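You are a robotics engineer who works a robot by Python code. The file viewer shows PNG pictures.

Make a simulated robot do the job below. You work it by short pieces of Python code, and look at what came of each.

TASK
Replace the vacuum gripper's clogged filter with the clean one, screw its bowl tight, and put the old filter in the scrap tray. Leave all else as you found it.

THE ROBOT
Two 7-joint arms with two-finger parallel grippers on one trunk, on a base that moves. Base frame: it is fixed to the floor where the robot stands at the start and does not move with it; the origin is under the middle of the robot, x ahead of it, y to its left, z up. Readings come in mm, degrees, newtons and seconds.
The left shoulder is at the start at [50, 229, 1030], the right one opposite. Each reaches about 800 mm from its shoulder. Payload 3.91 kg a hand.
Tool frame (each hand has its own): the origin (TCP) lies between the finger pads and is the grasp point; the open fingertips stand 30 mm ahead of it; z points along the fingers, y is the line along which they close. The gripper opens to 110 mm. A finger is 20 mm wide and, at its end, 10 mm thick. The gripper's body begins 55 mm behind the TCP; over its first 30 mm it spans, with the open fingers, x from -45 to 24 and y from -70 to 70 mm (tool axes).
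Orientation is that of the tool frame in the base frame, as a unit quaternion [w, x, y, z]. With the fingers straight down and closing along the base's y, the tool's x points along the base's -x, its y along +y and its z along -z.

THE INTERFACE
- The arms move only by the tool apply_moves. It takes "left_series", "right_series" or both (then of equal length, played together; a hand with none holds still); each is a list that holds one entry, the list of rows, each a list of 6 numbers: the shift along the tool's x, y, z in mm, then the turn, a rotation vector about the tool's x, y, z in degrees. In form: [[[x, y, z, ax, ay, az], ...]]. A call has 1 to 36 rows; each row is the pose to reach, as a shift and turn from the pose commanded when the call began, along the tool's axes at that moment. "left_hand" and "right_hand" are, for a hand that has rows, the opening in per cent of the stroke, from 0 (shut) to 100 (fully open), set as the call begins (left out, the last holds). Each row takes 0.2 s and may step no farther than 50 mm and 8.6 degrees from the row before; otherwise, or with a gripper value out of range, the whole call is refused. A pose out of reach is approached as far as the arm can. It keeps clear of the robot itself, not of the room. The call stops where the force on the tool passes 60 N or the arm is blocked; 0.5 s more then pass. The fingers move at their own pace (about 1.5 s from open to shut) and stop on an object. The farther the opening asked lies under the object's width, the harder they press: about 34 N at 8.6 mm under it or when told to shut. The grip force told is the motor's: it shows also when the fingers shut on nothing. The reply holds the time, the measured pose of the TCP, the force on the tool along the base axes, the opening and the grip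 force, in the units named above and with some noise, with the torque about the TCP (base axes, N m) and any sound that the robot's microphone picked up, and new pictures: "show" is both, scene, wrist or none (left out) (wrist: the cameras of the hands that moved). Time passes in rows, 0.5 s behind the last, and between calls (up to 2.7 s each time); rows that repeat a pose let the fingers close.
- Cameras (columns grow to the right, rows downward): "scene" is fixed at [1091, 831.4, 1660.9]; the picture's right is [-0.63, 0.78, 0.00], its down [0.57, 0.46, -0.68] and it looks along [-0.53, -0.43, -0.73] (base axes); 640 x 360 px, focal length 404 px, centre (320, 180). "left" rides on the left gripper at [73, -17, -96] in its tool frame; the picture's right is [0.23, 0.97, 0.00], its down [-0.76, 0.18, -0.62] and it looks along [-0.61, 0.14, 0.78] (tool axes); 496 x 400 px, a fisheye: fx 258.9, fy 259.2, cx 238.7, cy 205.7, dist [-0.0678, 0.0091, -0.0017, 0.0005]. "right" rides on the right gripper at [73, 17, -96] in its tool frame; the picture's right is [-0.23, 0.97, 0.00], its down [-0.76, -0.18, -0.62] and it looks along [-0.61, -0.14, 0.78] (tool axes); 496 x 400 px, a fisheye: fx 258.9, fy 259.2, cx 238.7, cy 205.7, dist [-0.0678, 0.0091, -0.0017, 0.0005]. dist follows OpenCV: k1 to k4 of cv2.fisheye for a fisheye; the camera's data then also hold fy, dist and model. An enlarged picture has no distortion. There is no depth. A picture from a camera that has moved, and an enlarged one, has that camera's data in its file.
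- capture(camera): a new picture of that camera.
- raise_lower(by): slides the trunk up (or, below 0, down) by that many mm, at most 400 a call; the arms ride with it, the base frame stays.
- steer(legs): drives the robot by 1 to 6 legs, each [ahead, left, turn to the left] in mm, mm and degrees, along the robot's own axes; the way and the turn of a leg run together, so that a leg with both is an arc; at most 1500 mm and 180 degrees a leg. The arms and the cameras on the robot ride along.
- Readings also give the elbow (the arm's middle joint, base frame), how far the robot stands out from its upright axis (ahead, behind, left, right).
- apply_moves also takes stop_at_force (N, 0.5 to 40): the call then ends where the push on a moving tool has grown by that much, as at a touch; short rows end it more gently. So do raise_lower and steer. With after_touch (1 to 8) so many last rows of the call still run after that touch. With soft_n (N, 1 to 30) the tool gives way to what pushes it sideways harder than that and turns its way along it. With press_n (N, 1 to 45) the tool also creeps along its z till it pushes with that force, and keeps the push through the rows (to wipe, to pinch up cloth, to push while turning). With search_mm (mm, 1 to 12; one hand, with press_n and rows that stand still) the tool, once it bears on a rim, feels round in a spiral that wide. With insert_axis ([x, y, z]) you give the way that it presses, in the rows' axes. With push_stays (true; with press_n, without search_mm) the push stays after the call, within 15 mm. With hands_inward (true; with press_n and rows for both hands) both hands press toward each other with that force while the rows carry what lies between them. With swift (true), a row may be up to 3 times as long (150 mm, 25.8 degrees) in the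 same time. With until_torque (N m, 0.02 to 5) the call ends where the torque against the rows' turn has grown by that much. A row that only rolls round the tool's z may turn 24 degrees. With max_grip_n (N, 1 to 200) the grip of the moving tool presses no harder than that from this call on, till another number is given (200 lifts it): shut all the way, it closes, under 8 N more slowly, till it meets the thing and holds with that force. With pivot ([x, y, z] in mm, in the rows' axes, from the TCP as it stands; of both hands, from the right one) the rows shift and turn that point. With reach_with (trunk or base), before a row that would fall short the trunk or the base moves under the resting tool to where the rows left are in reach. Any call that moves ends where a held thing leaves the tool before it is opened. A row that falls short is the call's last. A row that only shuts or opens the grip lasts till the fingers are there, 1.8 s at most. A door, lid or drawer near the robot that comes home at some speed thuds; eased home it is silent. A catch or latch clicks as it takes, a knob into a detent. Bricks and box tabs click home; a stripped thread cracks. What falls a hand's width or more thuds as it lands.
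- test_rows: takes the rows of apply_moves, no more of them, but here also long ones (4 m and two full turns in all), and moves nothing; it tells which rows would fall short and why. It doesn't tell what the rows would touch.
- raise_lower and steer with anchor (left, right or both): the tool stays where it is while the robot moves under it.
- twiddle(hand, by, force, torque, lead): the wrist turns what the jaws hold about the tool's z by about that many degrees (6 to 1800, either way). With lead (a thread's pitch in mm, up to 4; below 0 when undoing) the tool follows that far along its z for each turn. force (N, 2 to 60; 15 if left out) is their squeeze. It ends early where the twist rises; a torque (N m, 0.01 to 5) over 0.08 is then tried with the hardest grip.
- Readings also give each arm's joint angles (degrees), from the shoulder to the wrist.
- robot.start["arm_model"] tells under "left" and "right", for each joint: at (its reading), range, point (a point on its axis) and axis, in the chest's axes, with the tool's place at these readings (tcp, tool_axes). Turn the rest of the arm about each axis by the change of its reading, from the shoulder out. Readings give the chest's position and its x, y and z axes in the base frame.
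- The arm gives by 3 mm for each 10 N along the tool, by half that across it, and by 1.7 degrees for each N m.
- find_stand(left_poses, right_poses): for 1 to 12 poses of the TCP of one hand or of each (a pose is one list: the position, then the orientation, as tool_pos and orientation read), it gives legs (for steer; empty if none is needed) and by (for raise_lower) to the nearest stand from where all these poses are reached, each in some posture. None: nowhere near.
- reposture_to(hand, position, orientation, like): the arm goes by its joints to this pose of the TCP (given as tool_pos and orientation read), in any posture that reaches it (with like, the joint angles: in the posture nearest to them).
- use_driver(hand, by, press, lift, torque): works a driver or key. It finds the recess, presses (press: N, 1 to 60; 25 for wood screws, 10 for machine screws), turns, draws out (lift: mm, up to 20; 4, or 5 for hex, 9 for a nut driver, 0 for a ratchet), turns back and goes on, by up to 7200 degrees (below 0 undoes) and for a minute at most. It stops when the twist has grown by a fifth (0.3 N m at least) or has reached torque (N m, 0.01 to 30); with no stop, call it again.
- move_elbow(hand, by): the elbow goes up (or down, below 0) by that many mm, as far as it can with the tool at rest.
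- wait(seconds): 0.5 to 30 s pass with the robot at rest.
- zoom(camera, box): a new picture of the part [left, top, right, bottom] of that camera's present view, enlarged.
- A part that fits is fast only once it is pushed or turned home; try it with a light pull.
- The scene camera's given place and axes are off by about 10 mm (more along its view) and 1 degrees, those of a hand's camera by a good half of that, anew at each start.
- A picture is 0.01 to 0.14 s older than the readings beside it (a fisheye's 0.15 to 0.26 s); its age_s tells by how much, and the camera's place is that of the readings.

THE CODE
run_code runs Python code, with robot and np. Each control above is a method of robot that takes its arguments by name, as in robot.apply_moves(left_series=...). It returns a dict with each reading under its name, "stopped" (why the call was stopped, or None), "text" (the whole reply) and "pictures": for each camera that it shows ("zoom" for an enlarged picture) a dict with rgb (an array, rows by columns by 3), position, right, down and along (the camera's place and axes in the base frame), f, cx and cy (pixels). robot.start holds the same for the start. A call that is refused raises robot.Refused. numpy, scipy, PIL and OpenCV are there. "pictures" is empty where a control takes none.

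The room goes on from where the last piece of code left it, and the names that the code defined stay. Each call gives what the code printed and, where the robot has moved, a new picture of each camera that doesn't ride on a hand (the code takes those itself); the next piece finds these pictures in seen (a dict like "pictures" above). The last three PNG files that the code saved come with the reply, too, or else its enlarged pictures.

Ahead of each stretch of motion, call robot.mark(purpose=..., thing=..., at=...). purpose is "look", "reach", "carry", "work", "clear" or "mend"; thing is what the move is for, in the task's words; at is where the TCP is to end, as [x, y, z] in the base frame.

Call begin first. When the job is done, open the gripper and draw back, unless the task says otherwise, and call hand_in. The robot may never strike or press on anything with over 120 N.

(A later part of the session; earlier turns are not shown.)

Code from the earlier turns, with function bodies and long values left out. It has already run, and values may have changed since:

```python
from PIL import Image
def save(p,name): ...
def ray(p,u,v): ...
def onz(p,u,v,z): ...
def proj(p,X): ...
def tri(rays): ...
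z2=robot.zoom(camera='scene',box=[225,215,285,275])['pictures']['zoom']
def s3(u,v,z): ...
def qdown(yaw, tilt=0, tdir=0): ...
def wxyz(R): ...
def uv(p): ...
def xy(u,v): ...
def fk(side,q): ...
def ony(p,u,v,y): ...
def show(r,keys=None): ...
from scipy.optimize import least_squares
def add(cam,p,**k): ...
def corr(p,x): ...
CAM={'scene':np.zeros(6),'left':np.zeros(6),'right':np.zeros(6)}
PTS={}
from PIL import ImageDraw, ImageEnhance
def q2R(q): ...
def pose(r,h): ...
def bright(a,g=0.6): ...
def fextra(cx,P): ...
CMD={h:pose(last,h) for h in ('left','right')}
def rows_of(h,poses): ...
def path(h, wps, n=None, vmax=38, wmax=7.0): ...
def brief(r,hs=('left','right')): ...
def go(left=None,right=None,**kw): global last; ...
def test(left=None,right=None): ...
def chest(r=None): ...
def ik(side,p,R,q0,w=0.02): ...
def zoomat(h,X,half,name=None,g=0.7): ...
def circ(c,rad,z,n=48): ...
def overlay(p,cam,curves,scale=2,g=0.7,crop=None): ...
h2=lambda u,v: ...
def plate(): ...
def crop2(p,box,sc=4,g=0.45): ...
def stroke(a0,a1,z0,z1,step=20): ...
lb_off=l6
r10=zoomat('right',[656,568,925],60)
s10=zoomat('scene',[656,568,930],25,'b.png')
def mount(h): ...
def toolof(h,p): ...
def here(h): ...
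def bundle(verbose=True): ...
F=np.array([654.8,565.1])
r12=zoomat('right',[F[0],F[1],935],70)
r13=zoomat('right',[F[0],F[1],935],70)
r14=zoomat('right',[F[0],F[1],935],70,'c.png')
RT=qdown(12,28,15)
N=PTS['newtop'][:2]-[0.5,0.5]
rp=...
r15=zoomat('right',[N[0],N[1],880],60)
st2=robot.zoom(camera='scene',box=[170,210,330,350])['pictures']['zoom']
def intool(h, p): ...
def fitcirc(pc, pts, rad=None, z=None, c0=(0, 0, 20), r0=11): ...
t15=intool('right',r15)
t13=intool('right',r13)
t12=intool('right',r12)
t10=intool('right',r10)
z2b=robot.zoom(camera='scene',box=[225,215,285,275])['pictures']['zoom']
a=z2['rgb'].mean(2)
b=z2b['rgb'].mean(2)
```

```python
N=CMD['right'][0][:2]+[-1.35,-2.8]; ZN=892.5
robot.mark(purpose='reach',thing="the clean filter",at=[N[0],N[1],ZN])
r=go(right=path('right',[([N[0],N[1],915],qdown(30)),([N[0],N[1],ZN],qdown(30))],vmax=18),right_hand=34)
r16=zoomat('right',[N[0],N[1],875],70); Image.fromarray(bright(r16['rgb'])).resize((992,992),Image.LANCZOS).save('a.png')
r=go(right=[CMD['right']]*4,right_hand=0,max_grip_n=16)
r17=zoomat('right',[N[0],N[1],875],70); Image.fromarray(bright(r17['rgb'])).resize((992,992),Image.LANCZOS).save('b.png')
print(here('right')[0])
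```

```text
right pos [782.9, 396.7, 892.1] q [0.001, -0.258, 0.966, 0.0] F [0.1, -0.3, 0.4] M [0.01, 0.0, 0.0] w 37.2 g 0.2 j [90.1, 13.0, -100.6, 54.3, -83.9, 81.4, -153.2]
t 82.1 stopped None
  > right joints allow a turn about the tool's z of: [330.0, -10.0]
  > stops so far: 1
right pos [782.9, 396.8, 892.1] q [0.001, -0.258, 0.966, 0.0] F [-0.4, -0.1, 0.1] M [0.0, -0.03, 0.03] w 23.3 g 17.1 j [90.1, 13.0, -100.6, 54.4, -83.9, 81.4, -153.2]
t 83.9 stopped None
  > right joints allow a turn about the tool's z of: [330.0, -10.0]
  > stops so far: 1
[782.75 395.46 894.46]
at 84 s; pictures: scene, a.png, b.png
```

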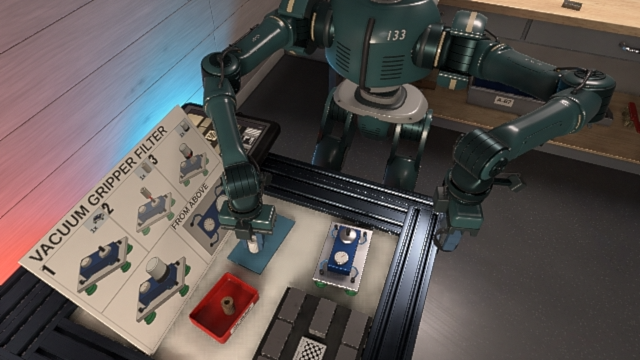

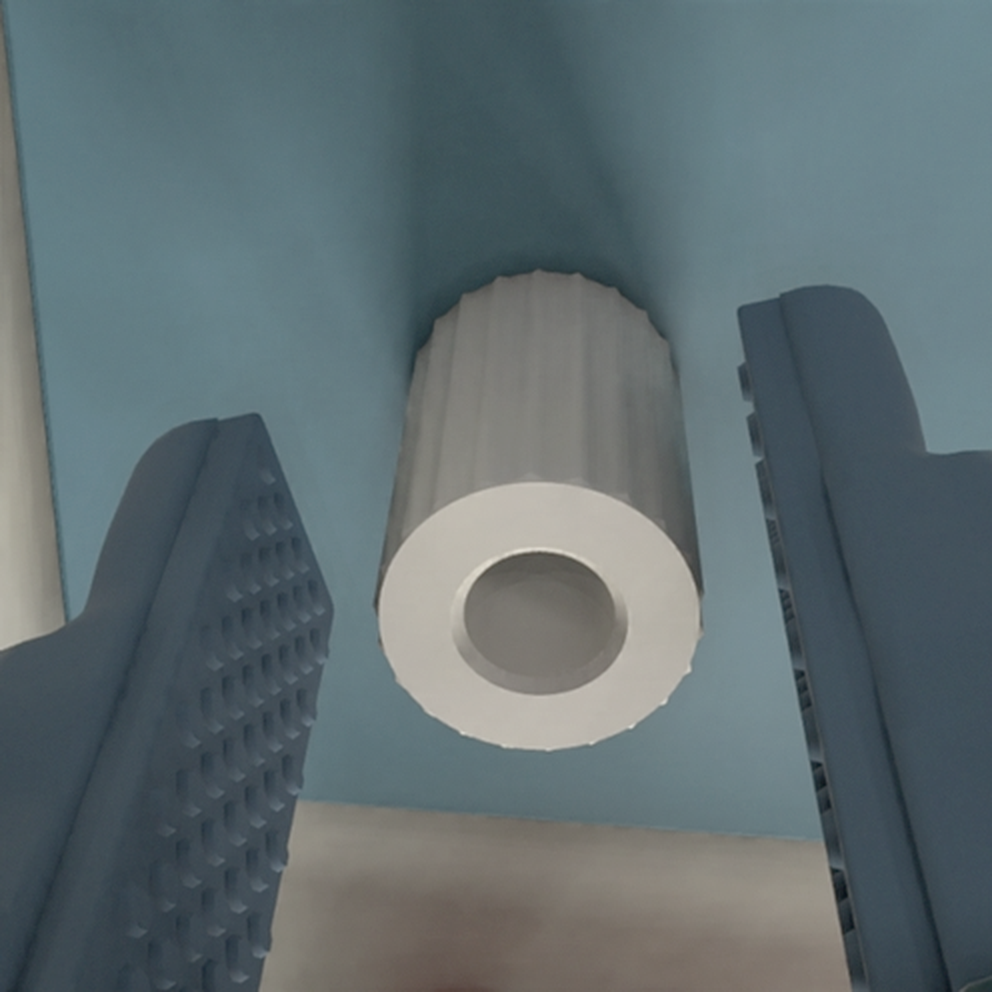

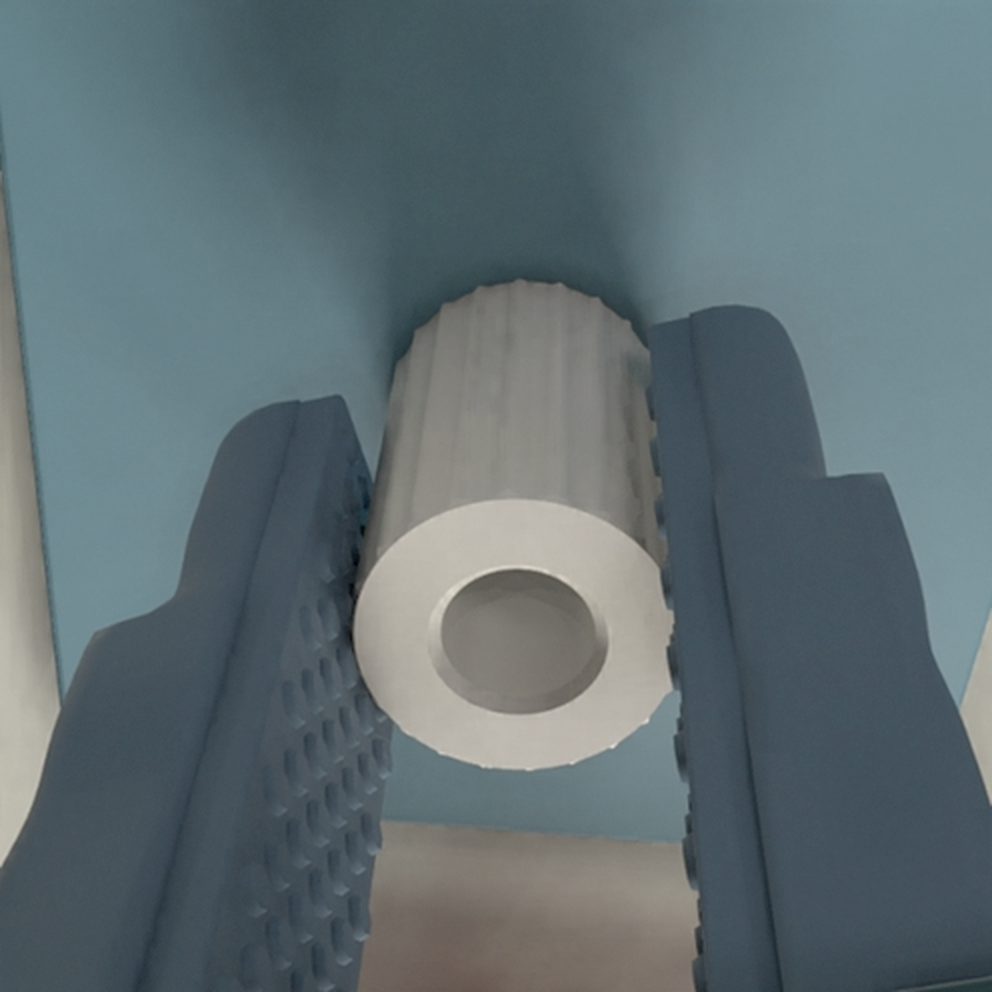

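```python
t17=intool('right',r17)
print('new held',fitcirc(t17,[h2(428,636),h2(609,638),h2(518,566),h2(518,714)],z=6.7))
robot.mark(purpose='carry',thing="the clean filter onto the gripper's stub",at=[F[0],F[1],953])
T=F+[-0.3,-1.2]
rp=path('right',[([N[0]-2,N[1]+2,925],qdown(30)),([745,450,980],qdown(30)),([670,545,995],qdown(30)),([T[0],T[1],990.5],qdown(30))],vmax=34)
r=go(right=rp)
print(here('right')[0])
r18=zoomat('right',[F[0],F[1],935],70)
Image.fromarray(bright(r18['rgb'])).resize((992,992),Image.LANCZOS).save('a.png')
Image.fromarray(bright(r14['rgb'])).resize((992,992),Image.LANCZOS).save('b.png')
s12=zoomat('scene',[655,565,930],22)
overlay(s12,'scene',[(circ(F,5,930,24),'red'),(circ(F,18.5,910.5),'lime'),(circ(F,11.8,948.5),'cyan')]).save('c.png')
```

```text
new held (array([-1.31, -0.11,  6.7 ,  6.47]), np.float64(0.0325779043709824))
right pos [655.4, 565.8, 991.7] q [0.002, -0.257, 0.966, -0.001] F [-0.9, -0.1, -0.4] M [-0.01, -0.02, -0.04] w 23.3 g 16.4 j [98.8, -10.9, -94.9, 49.0, -79.4, 90.8, -134.4]
t 86.8 stopped None
  > right joints allow a turn about the tool's z of: [310.0, -30.0]
  > stops so far: 1
[654.68 564.81 991.06]
at 87 s; pictures: scene, a.png, b.png, c.png
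```

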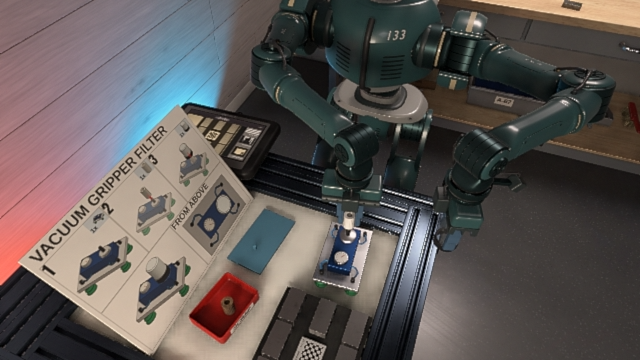

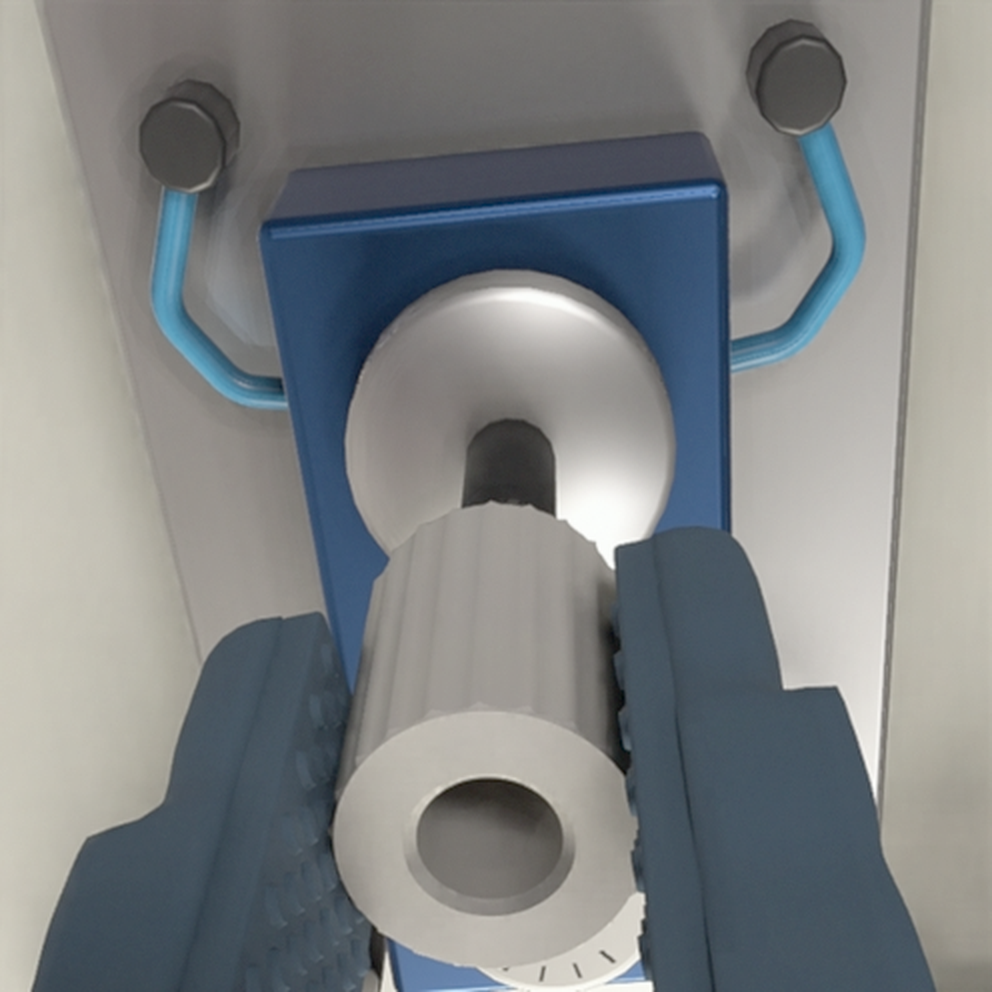

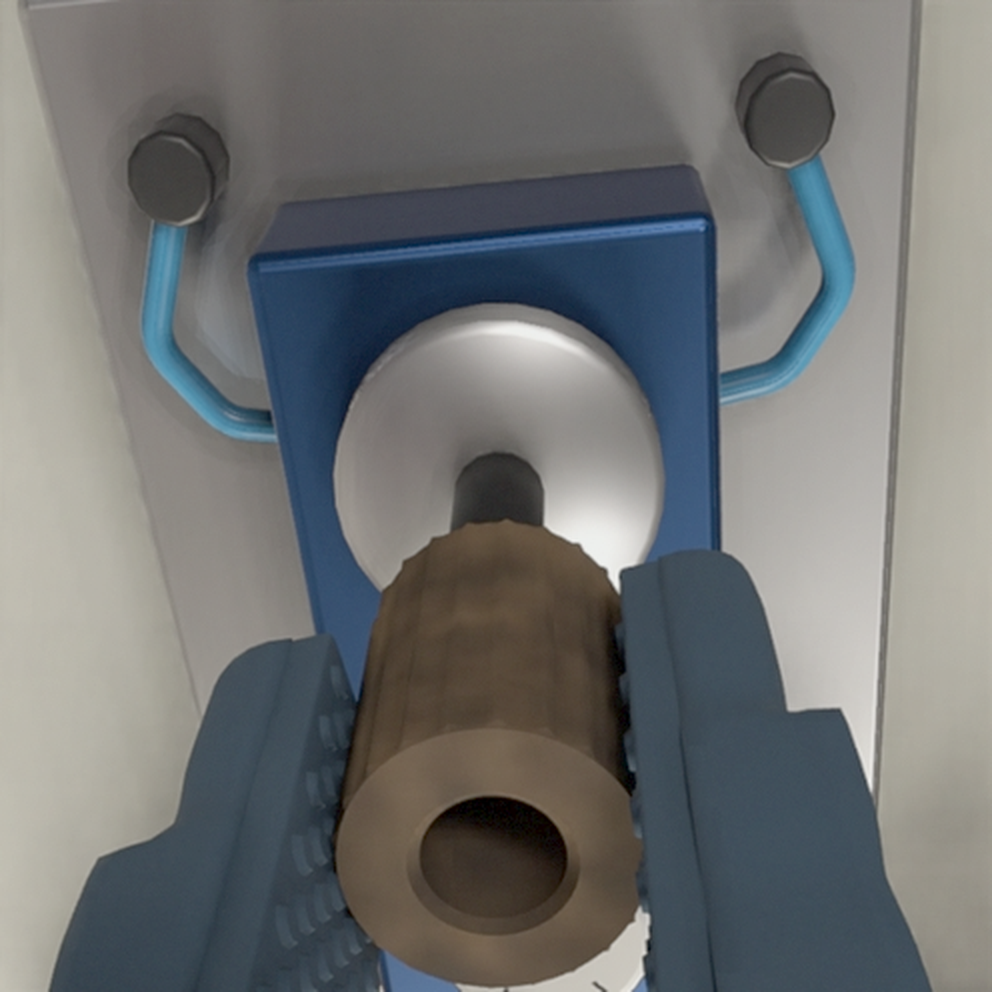

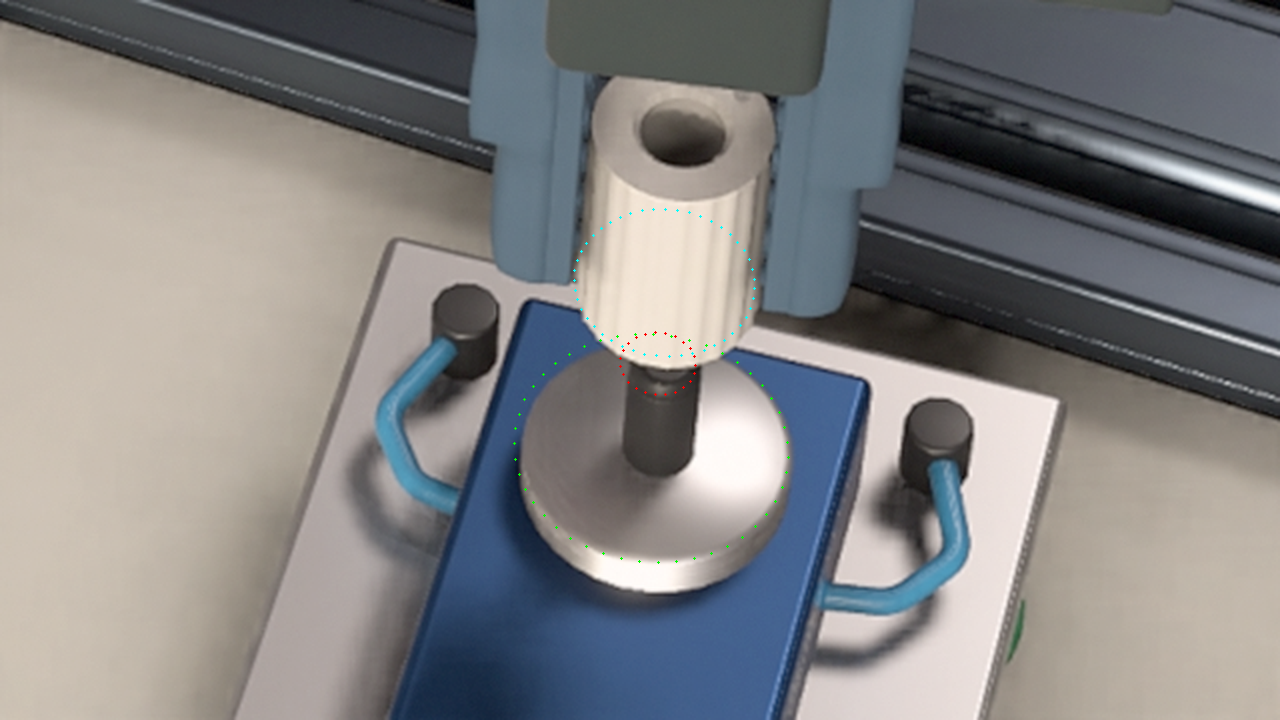

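```python
t18=intool('right',r18); t14=intool('right',r14)
for nm,t,a,b in (('new',t18,(181,145),(801,86)),('old',t14,(170,179),(790,119))):
    A=onz(t,*h2(*a),102.3); Bq=onz(t,*h2(*b),102.3); print(nm,A,Bq,(A+Bq)/2,np.linalg.norm(A-Bq))
A=onz(t10,*h2(112,119),110.3); Bq=onz(t10,*h2(803,57),110.3); print('hover',(A+Bq)/2,np.linalg.norm(A-Bq))
print('filter new',fitcirc(t18,[h2(405,842),h2(575,842),h2(490,774),h2(490,915)],rad=6.5,c0=(0,0,7)))
print('filter old',fitcirc(t14,[h2(406,862),h2(580,862),h2(493,790),h2(493,934)],rad=6.5,c0=(0,0,7)))
print('filter new outer',fitcirc(t18,[h2(335,842),h2(488,711),h2(490,965),h2(600,754),h2(380,750)],rad=11.6,c0=(0,0,7)))
print('filter old outer',fitcirc(t14,[h2(337,862),h2(490,729),h2(495,986),h2(604,772),h2(382,768)],rad=11.6,c0=(0,0,7)))
print('stub new',fitcirc(t18,[h2(510,419),h2(466,458),h2(554,456),h2(480,429),h2(540,429)],z=80.5,r0=5))
print('stub old',fitcirc(t14,[h2(499,453),h2(455,492),h2(543,490),h2(469,463),h2(529,463)],z=80.5,r0=5))
```

```text
new [ 35.42 -28.9  102.3 ] [ 25.46  39.26 102.3 ] [ 30.44   5.18 102.3 ] 68.88004408945724
old [ 35.14 -31.51 102.3 ] [ 25.19  37.38 102.3 ] [ 30.17   2.93 102.3 ] 69.60345713226488
hover [ 28.99   4.96 110.3 ] 68.03724059370397
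filter new (array([-1.98, -0.32,  7.83,  6.5 ]), np.float64(0.015138163110124836))
filter old (array([ 0.09, -0.11,  5.26,  6.5 ]), np.float64(0.004206894678573825))
filter new outer (array([-1.62, -0.32,  7.41, 11.6 ]), np.float64(0.11997931159691255))
filter old outer (array([-0.32, -0.29,  5.71, 11.6 ]), np.float64(0.09654377905237155))
stub new (array([-0.19,  0.67, 80.5 ,  4.96]), np.float64(0.07868610347985072))
stub old (array([-0.88, -1.66, 80.5 ,  5.02]), np.float64(0.07708721587349032))
at 87 s; pictures: none, as the robot has not moved
```

```python
T=CMD['right'][0][:2]+qdown(30).apply([1.1,0.65,0])[:2]
robot.mark(purpose='work',thing="the clean filter (slide it home on its stub)",at=[T[0],T[1],953])
r=go(right=[(np.array([T[0],T[1],z]),qdown(30)) for z in (987,982,977,973,969,965,961,957.5,955,953,951.5,950)],stop_at_force=6)
print(here('right')[0])
r19=zoomat('right',[F[0],F[1],935],70)
Image.fromarray(bright(r19['rgb'])).resize((992,992),Image.LANCZOS).save('a.png')
s13=zoomat('scene',[655,565,930],22)
overlay(s13,'scene',[(circ(F,18.5,910.5),'lime'),(circ(F,11.8,910.5),'cyan')]).save('c.png')
```

```text
right pos [654.6, 565.1, 954.2] q [0.002, -0.258, 0.966, -0.001] F [0.4, 0.4, 1.3] M [0.02, 0.02, 0.0] w 23.3 g 16.7 j [95.4, -10.3, -96.7, 50.7, -81.3, 87.4, -133.5]
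t 89.9 stopped stopped in row 12 (right hand): the force on the tool changed by as much as was asked; the commanded pose now lies on the row's line, as far along as the tool got
  > right joints allow a turn about the tool's z of: [310.0, -30.0]
  > stops so far: 1
  > stopped in row 12 (right hand): the force on the tool changed by as much as was asked; the commanded pose now lies on the row's line, as far along as the tool got
[653.63 563.65 954.56]
at 90 s; pictures: scene, a.png, c.png
```

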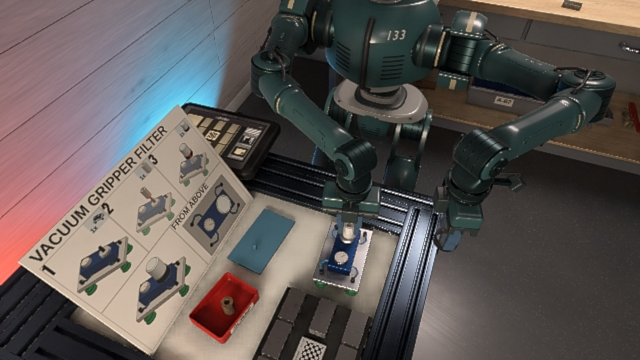

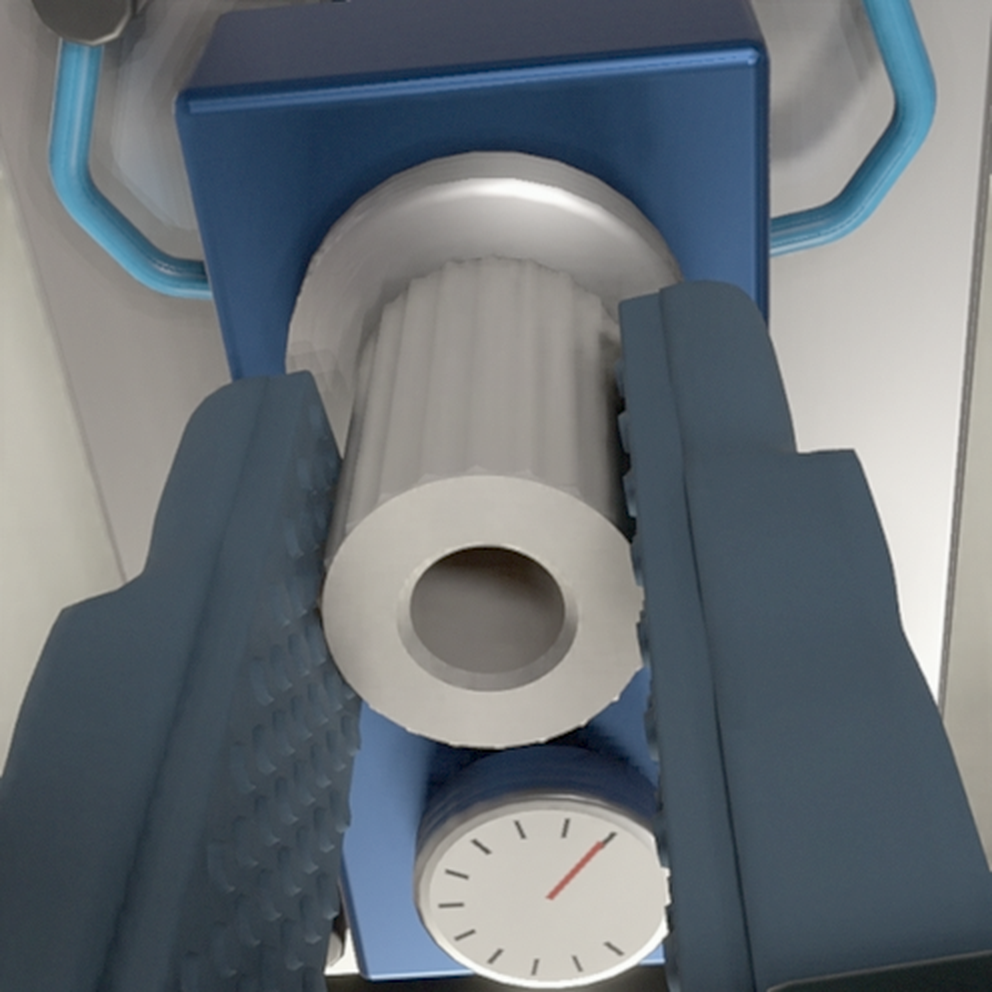

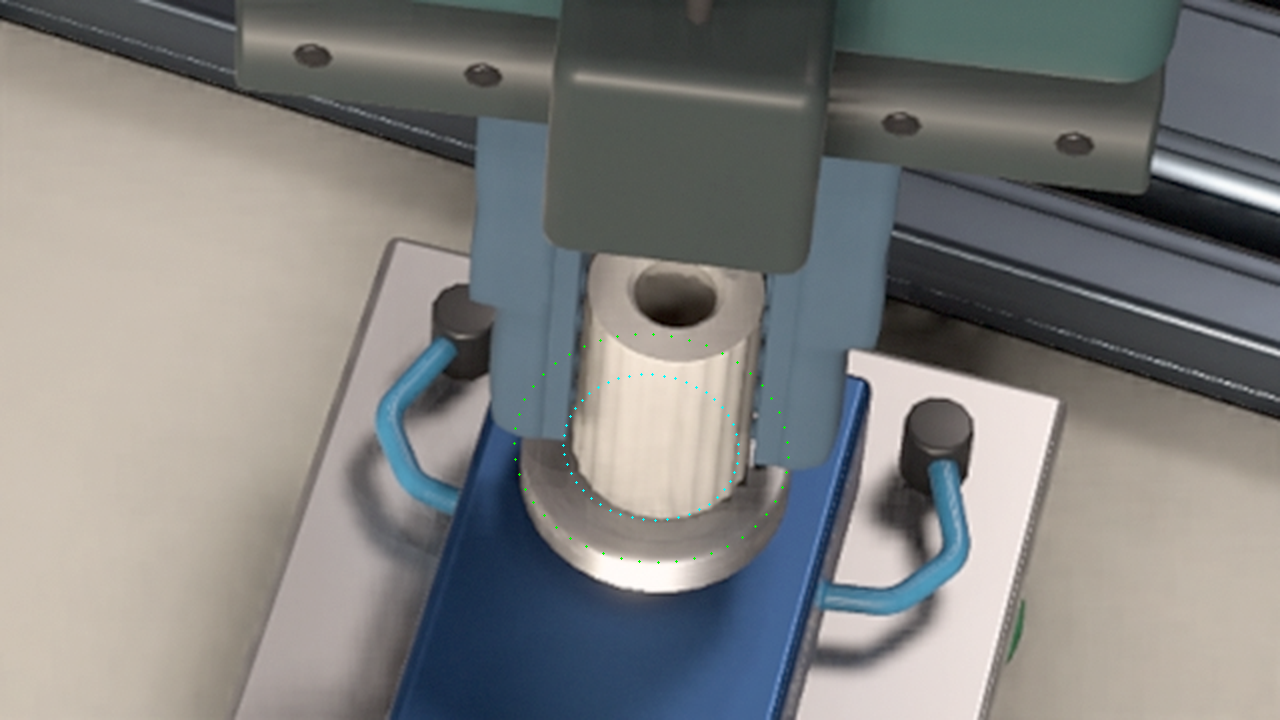

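```python
CMD['right']=(np.array([654.2,564.5,954.2]),qdown(30))
robot.mark(purpose='clear',thing="the clean filter",at=[660,350,1060])
r=go(right=[CMD['right']]*2,right_hand=38,max_grip_n=200)
r=go(right=path('right',[([654.2,564.5,990],qdown(30)),([655,525,1025],qdown(29)),([660,350,1050],qdown(25))],vmax=36))
s14=zoomat('scene',[656,568,930],25)
Image.fromarray(np.vstack([bright(s14['rgb']),bright(s10['rgb'])])).save('a.png')
lb=robot.zoom(camera='left',box=[165,100,325,260])['pictures']['zoom']
Image.fromarray(bright(lb['rgb'],0.55)).resize((992,992),Image.LANCZOS).save('b.png')
r20=zoomat('right',[655,565,925],32); Image.fromarray(bright(r20['rgb'])).resize((992,992),Image.LANCZOS).save('c.png')
```

```text
right pos [651.9, 564.3, 954.0] q [0.002, -0.258, 0.966, -0.001] F [0.4, -0.3, -0.1] M [-0.01, -0.01, 0.01] w 42.0 g 0.0 j [95.4, -10.5, -96.7, 50.6, -81.3, 87.4, -133.5]
t 90.6 stopped None
  > right joints allow a turn about the tool's z of: [310.0, -30.0]
  > stops so far: 1
right pos [658.9, 349.8, 1051.1] q [0.001, -0.219, 0.976, 0.0] F [-0.2, 0.4, 0.4] M [-0.01, -0.02, -0.01] w 42.0 g 0.0 j [106.1, 30.9, -91.3, 94.6, -75.8, 95.8, -125.3]
t 93.2 stopped None
  > right joints allow a turn about the tool's z of: [320.0, -40.0]
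  > stops so far: 1
at 93 s; pictures: scene, a.png, b.png, c.png
```

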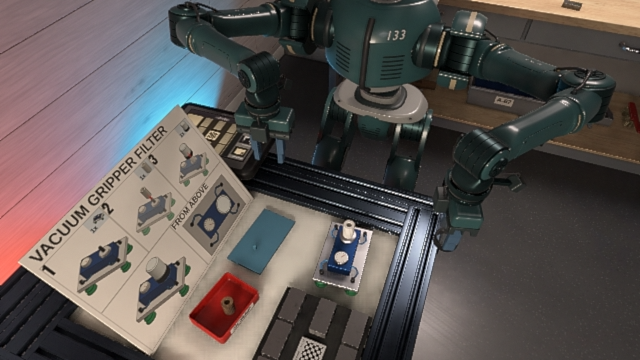

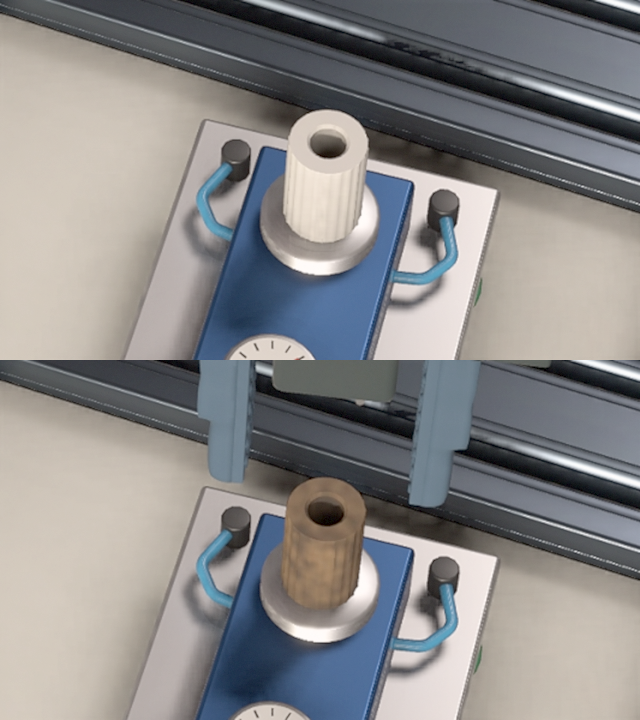

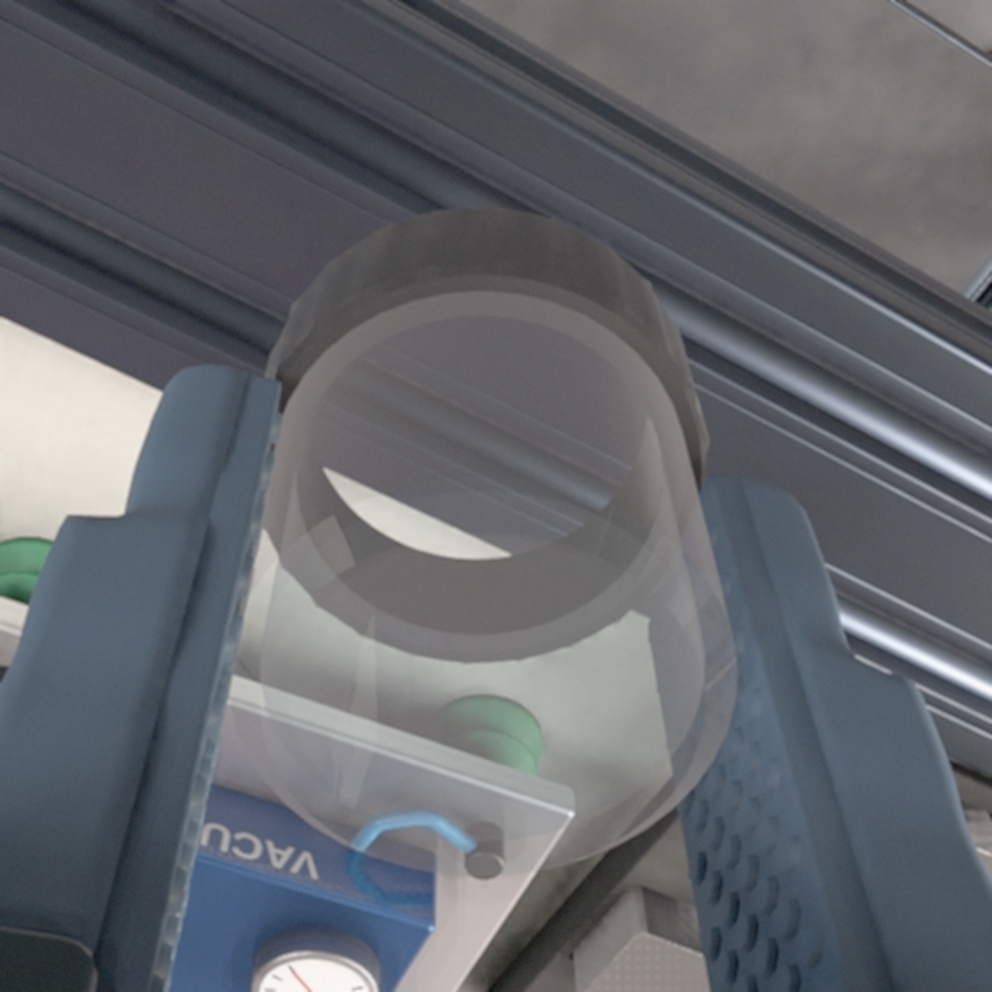

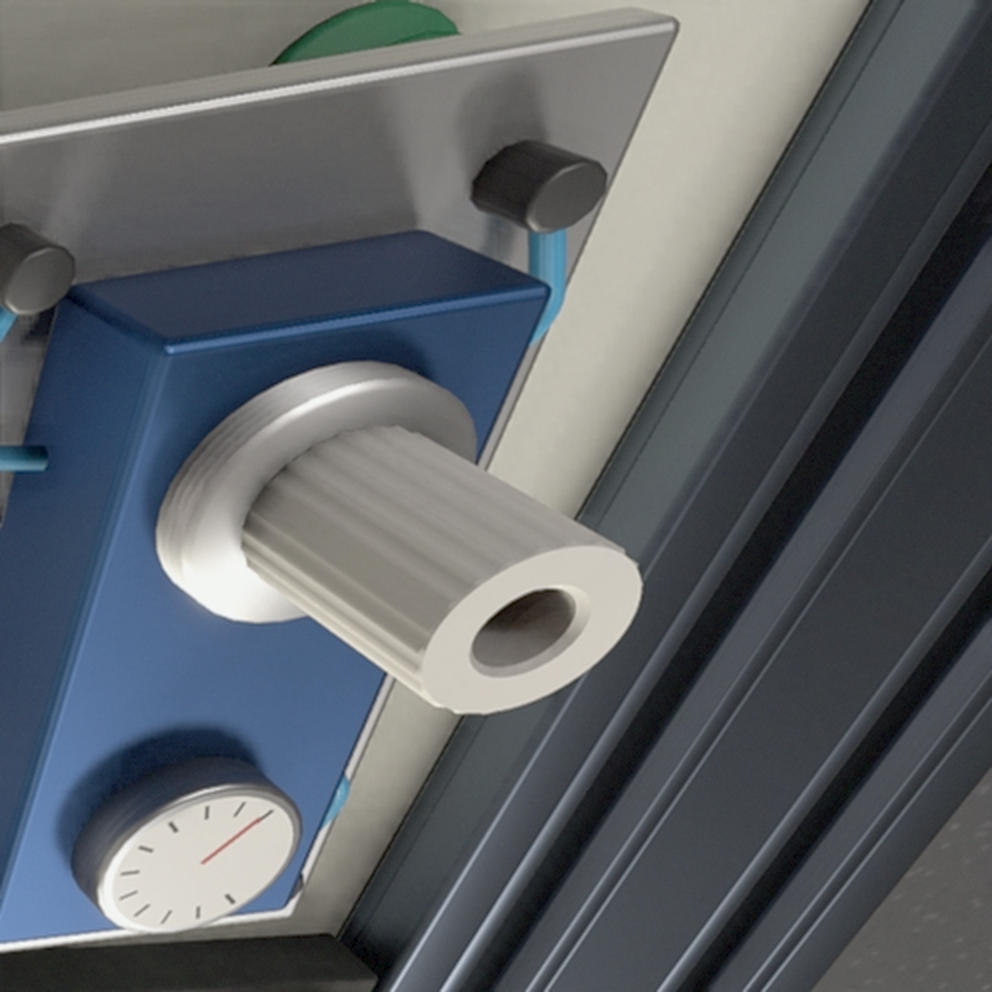

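```python
tb=intool('left',lb)
H=lambda L:[h2(*p) for p in L]
print('collar top',fitcirc(tb,H([(480,661),(400,648),(560,650),(490,274),(400,291),(580,296),(704,470)]),rad=23.5,c0=(0,0,35)))
print('dome base',fitcirc(tb,H([(487,291),(400,311),(580,316),(330,362),(645,375)]),rad=21,c0=(0,0,35)))
print('opening',fitcirc(tb,H([(480,560),(400,543),(560,541),(325,470),(355,511),(610,508)]),z=50,r0=19))
print('dome top',fitcirc(tb,H([(500,868),(737,660),(650,833),(700,781),(330,826),(480,492)]),rad=20.8,c0=(0,0,0)))
def circT(c,r,z,n=60): return [np.array([c[0]+r*np.cos(a),c[1]+r*np.sin(a),z]) for a in np.linspace(0,2*np.pi,n)]
def overlayT(pc,curves,scale=2,g=0.55):
    im=Image.fromarray(bright(pc['rgb'],g)); im=im.resize((im.width*scale,im.height*scale),Image.LANCZOS); d=ImageDraw.Draw(im)
    for cv,col in curves:
        for X in cv:
            q=(proj(pc,X)+.5)*scale; d.ellipse([q[0]-1,q[1]-1,q[0]+1,q[1]+1],fill=col)
    return im
overlayT(tb,[(circT((0,0),23.5,34),'lime'),(circT((0,0),23.5,50),'cyan'),(circT((0,0),20.8,-1),'yellow'),(circT((0,0),19,50),'red')]).save('a.png')
to=intool('left',lb_off)
print('old filter top in the off picture',onz(to,*h2(470,628),962.4-946.3))
```

```text
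collar top (array([-1.34,  1.02, 37.79, 23.5 ]), np.float64(0.17972316992280568))
dome base (array([-4.27,  1.76, 46.9 , 21.  ]), np.float64(0.14616845809336354))
opening (array([ 0.52,  0.39, 50.  , 19.31]), np.float64(0.16078172914380318))
dome top (array([-0.39,  1.63,  0.42, 20.8 ]), np.float64(0.5647985847445511))
old filter top in the off picture [-3.65 -2.38 16.1 ]
at 93 s; pictures: a.png
```

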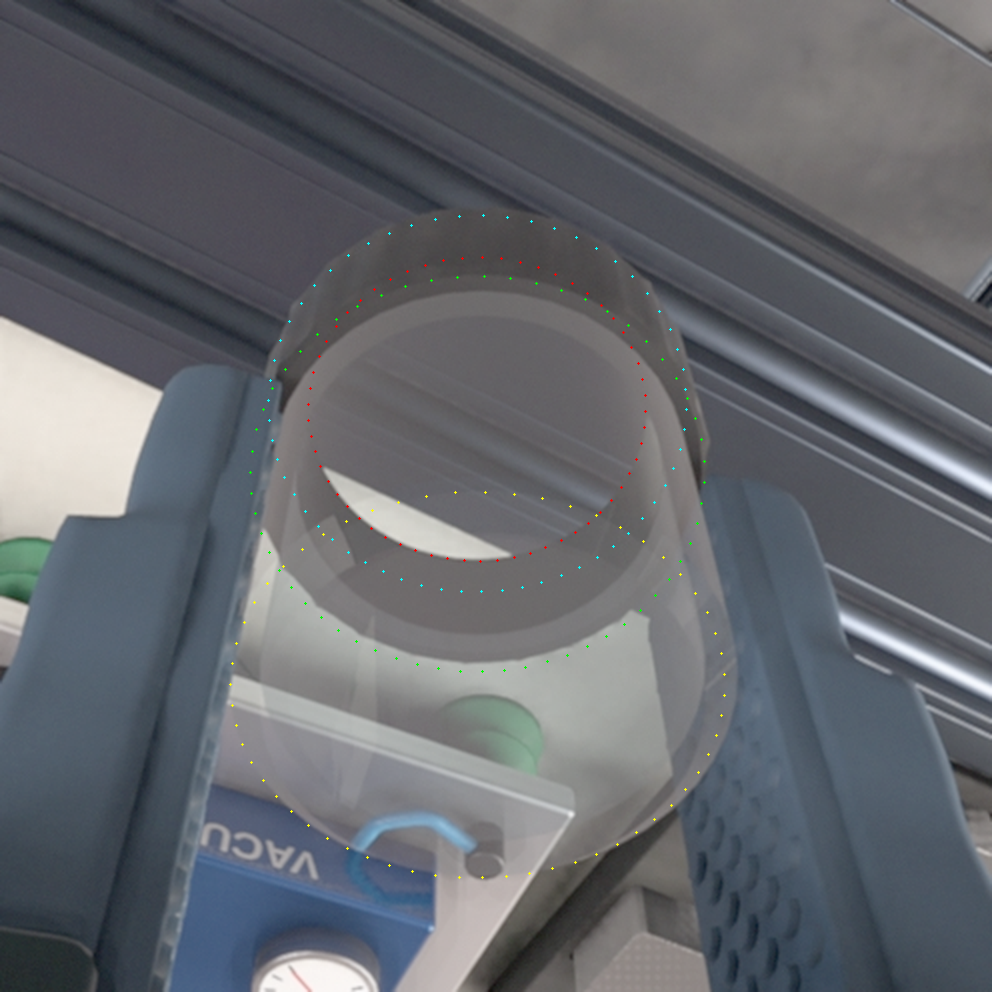

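```python
B=np.array([655.0,564.4])
robot.mark(purpose='carry',thing="the bowl over the clean filter onto its neck",at=[B[0],B[1],958])
Y=qdown(302)
lp=path('left',[([640,620,1036],Y),([654,568,1018],Y),([B[0],B[1],1000],Y),([B[0],B[1],970],Y)],vmax=24)
print([np.round(p[0],1).tolist() for p in lp])
r=go(left=lp)
print(here('left')[0])
l7=robot.zoom(camera='left',box=[165,100,325,260])['pictures']['zoom']; t7=intool('left',l7)
overlayT(t7,[(circT((0.3,0.5),19,50),'red'),(circT((0.3,0.5),11.7,970-946.3),'yellow'),(circT((0.3,0.5),18.5,970-910.5),'cyan')]).save('a.png')
r21=zoomat('right',[655,565,925],32); overlay(r21,'right',[(circ(F,23.5,920),'lime'),(circ(F,18.5,910.5),'cyan')]).save('b.png')
s15=zoomat('scene',[655,565,930],22)
overlay(s15,'scene',[(circ(F,23.5,920),'lime'),(circ(F,18.5,910.5),'cyan')]).save('c.png')
```

```text
[[601.1, 746.8, 1040.0], [604.2, 737.3, 1040.0], [609.3, 721.5, 1039.8], [615.9, 700.8, 1039.5], [622.2, 680.3, 1038.9], [628.4, 660.0, 1038.2], [634.3, 639.9, 1037.2], [640.0, 619.8, 1036.0], [646.3, 596.9, 1032.3], [652.0, 575.7, 1024.7], [654.6, 565.9, 1011.8], [655.0, 564.4, 993.0], [655.0, 564.4, 980.3], [655.0, 564.4, 972.6], [655.0, 564.4, 970.0]]
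left pos [653.9, 564.0, 968.8] q [0.002, 0.487, 0.874, -0.001] F [0.0, 0.2, -0.2] M [0.02, 0.01, -0.01] w 40.7 g 33.8 j [102.7, 23.6, -103.3, 82.4, -77.1, 83.6, 162.7]
t 96.5 stopped None
  > left joints allow a turn about the tool's z of: [330.0, -10.0]
  > stops so far: 1
[655.24 565.04 970.19]
at 97 s; pictures: scene, a.png, b.png, c.png
```

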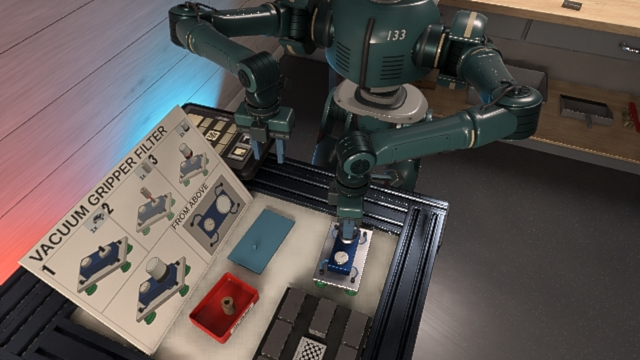

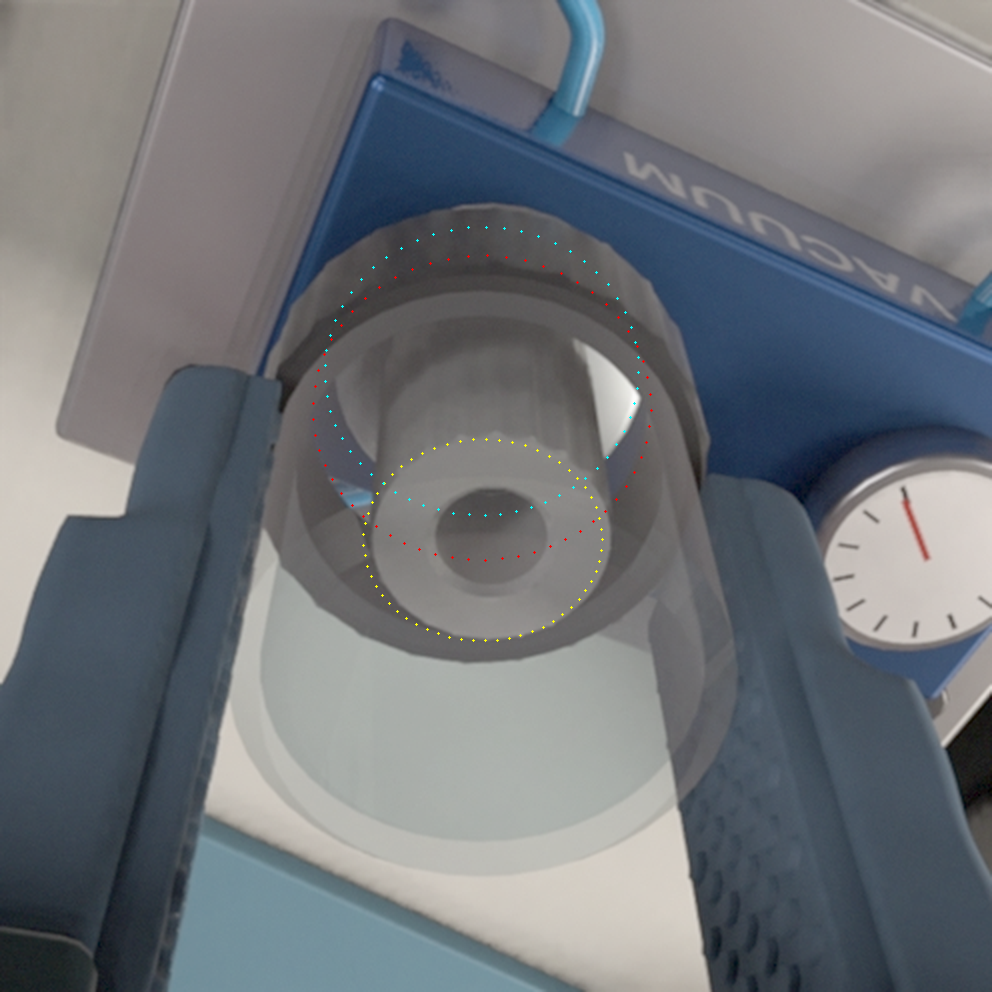

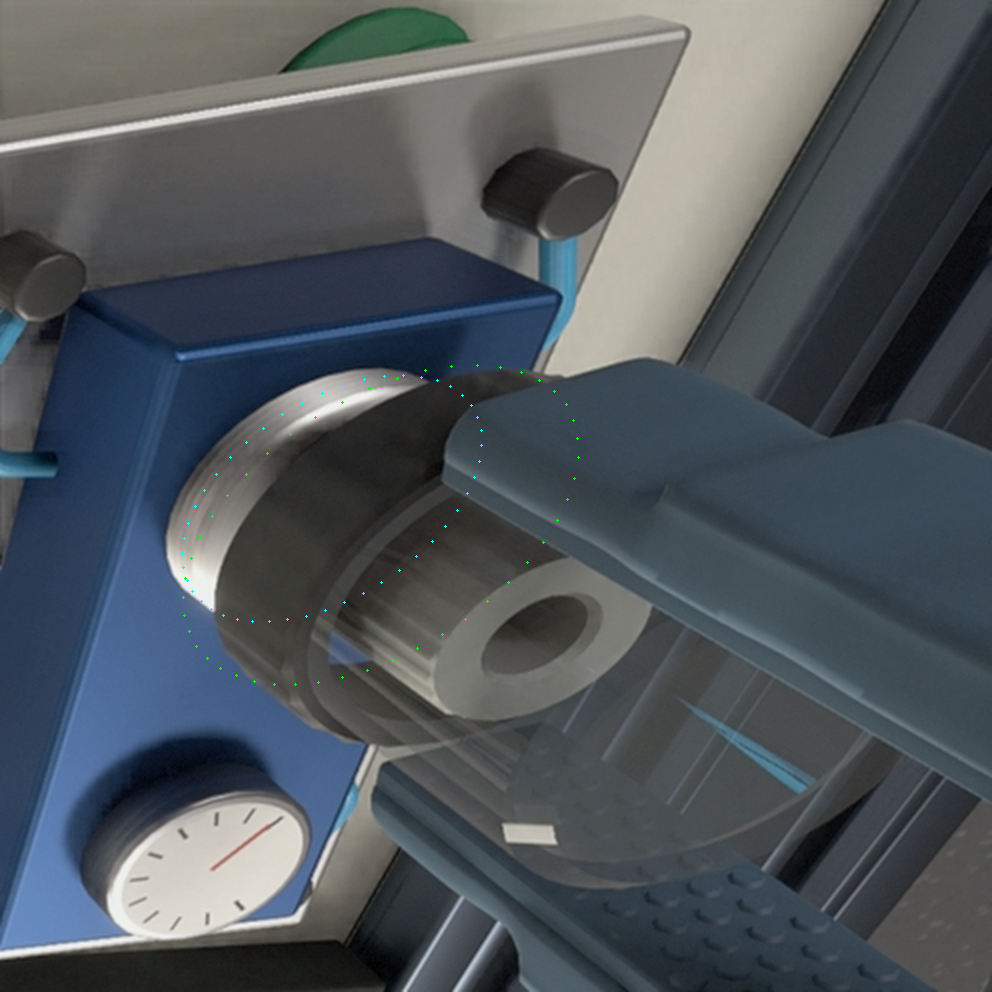

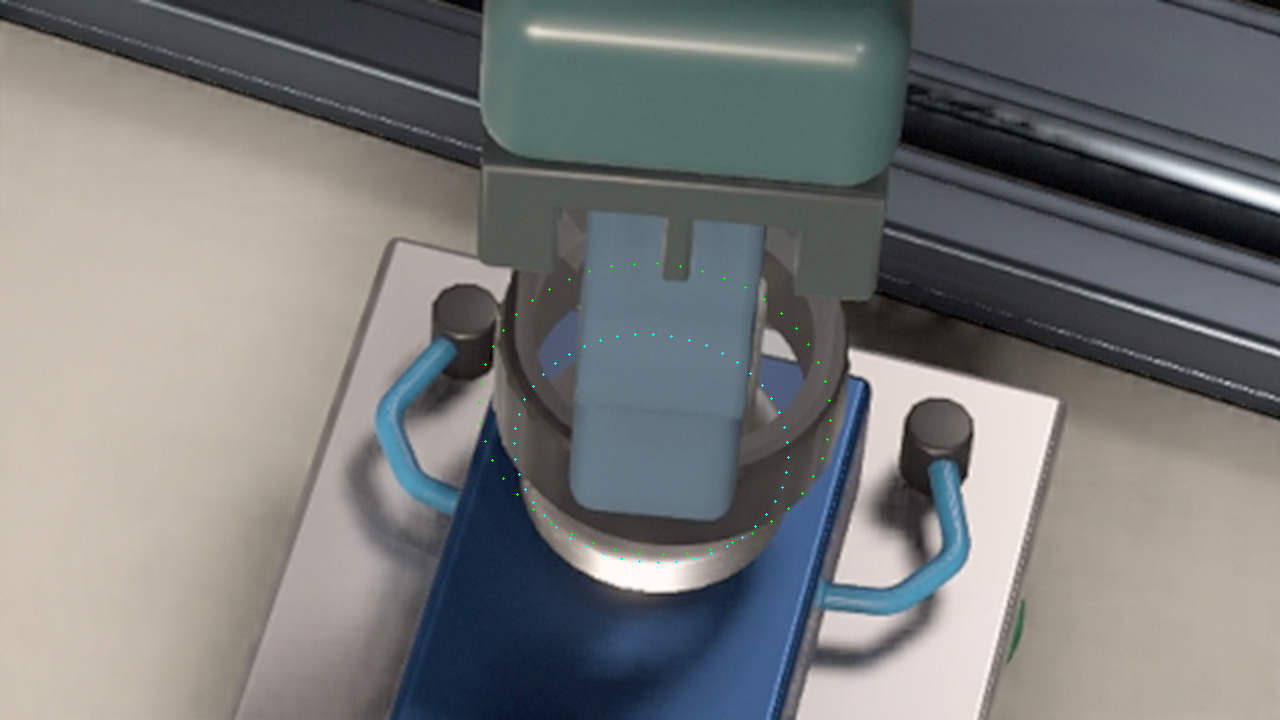

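```python
B=B+[0.6,0.35]
robot.mark(purpose='carry',thing="the bowl onto its neck",at=[B[0],B[1],958])
r=go(left=[(np.array([B[0],B[1],z]),Y) for z in (967,964,962,960.5,959,957.5,956,954.5)],stop_at_force=4)
print(here('left')[0])
l8=robot.zoom(camera='left',box=[165,100,325,260])['pictures']['zoom']; t8=intool('left',l8)
overlayT(t8,[(circT((0.3,0.5),19,50),'red'),(circT((0.3,0.5),11.7,959-946.3),'yellow')]).save('a.png')
r22=zoomat('right',[655,565,925],32); overlay(r22,'right',[(circ(F,23.5,910),'lime'),(circ(F,20.8,960),'yellow')]).save('b.png')
s16=zoomat('scene',[655,565,930],22)
overlay(s16,'scene',[(circ(F,23.5,910),'lime')]).save('c.png')
```

```text
left pos [655.1, 564.0, 958.2] q [0.001, 0.487, 0.874, 0.0] F [3.5, -2.0, -1.9] M [0.08, 0.11, 0.0] w 40.7 g 34.0 j [101.7, 23.4, -103.8, 82.3, -77.9, 82.6, 162.8]
t 98.5 stopped stopped in row 7 (left hand): the force on the tool changed by as much as was asked; the commanded pose now lies on the row's line, as far along as the tool got
  > left joints allow a turn about the tool's z of: [330.0, -10.0]
  > stops so far: 1
  > stopped in row 7 (left hand): the force on the tool changed by as much as was asked; the commanded pose now lies on the row's line, as far along as the tool got
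[656.07 564.82 960.09]
at 98 s; pictures: scene, a.png, b.png, c.png
```

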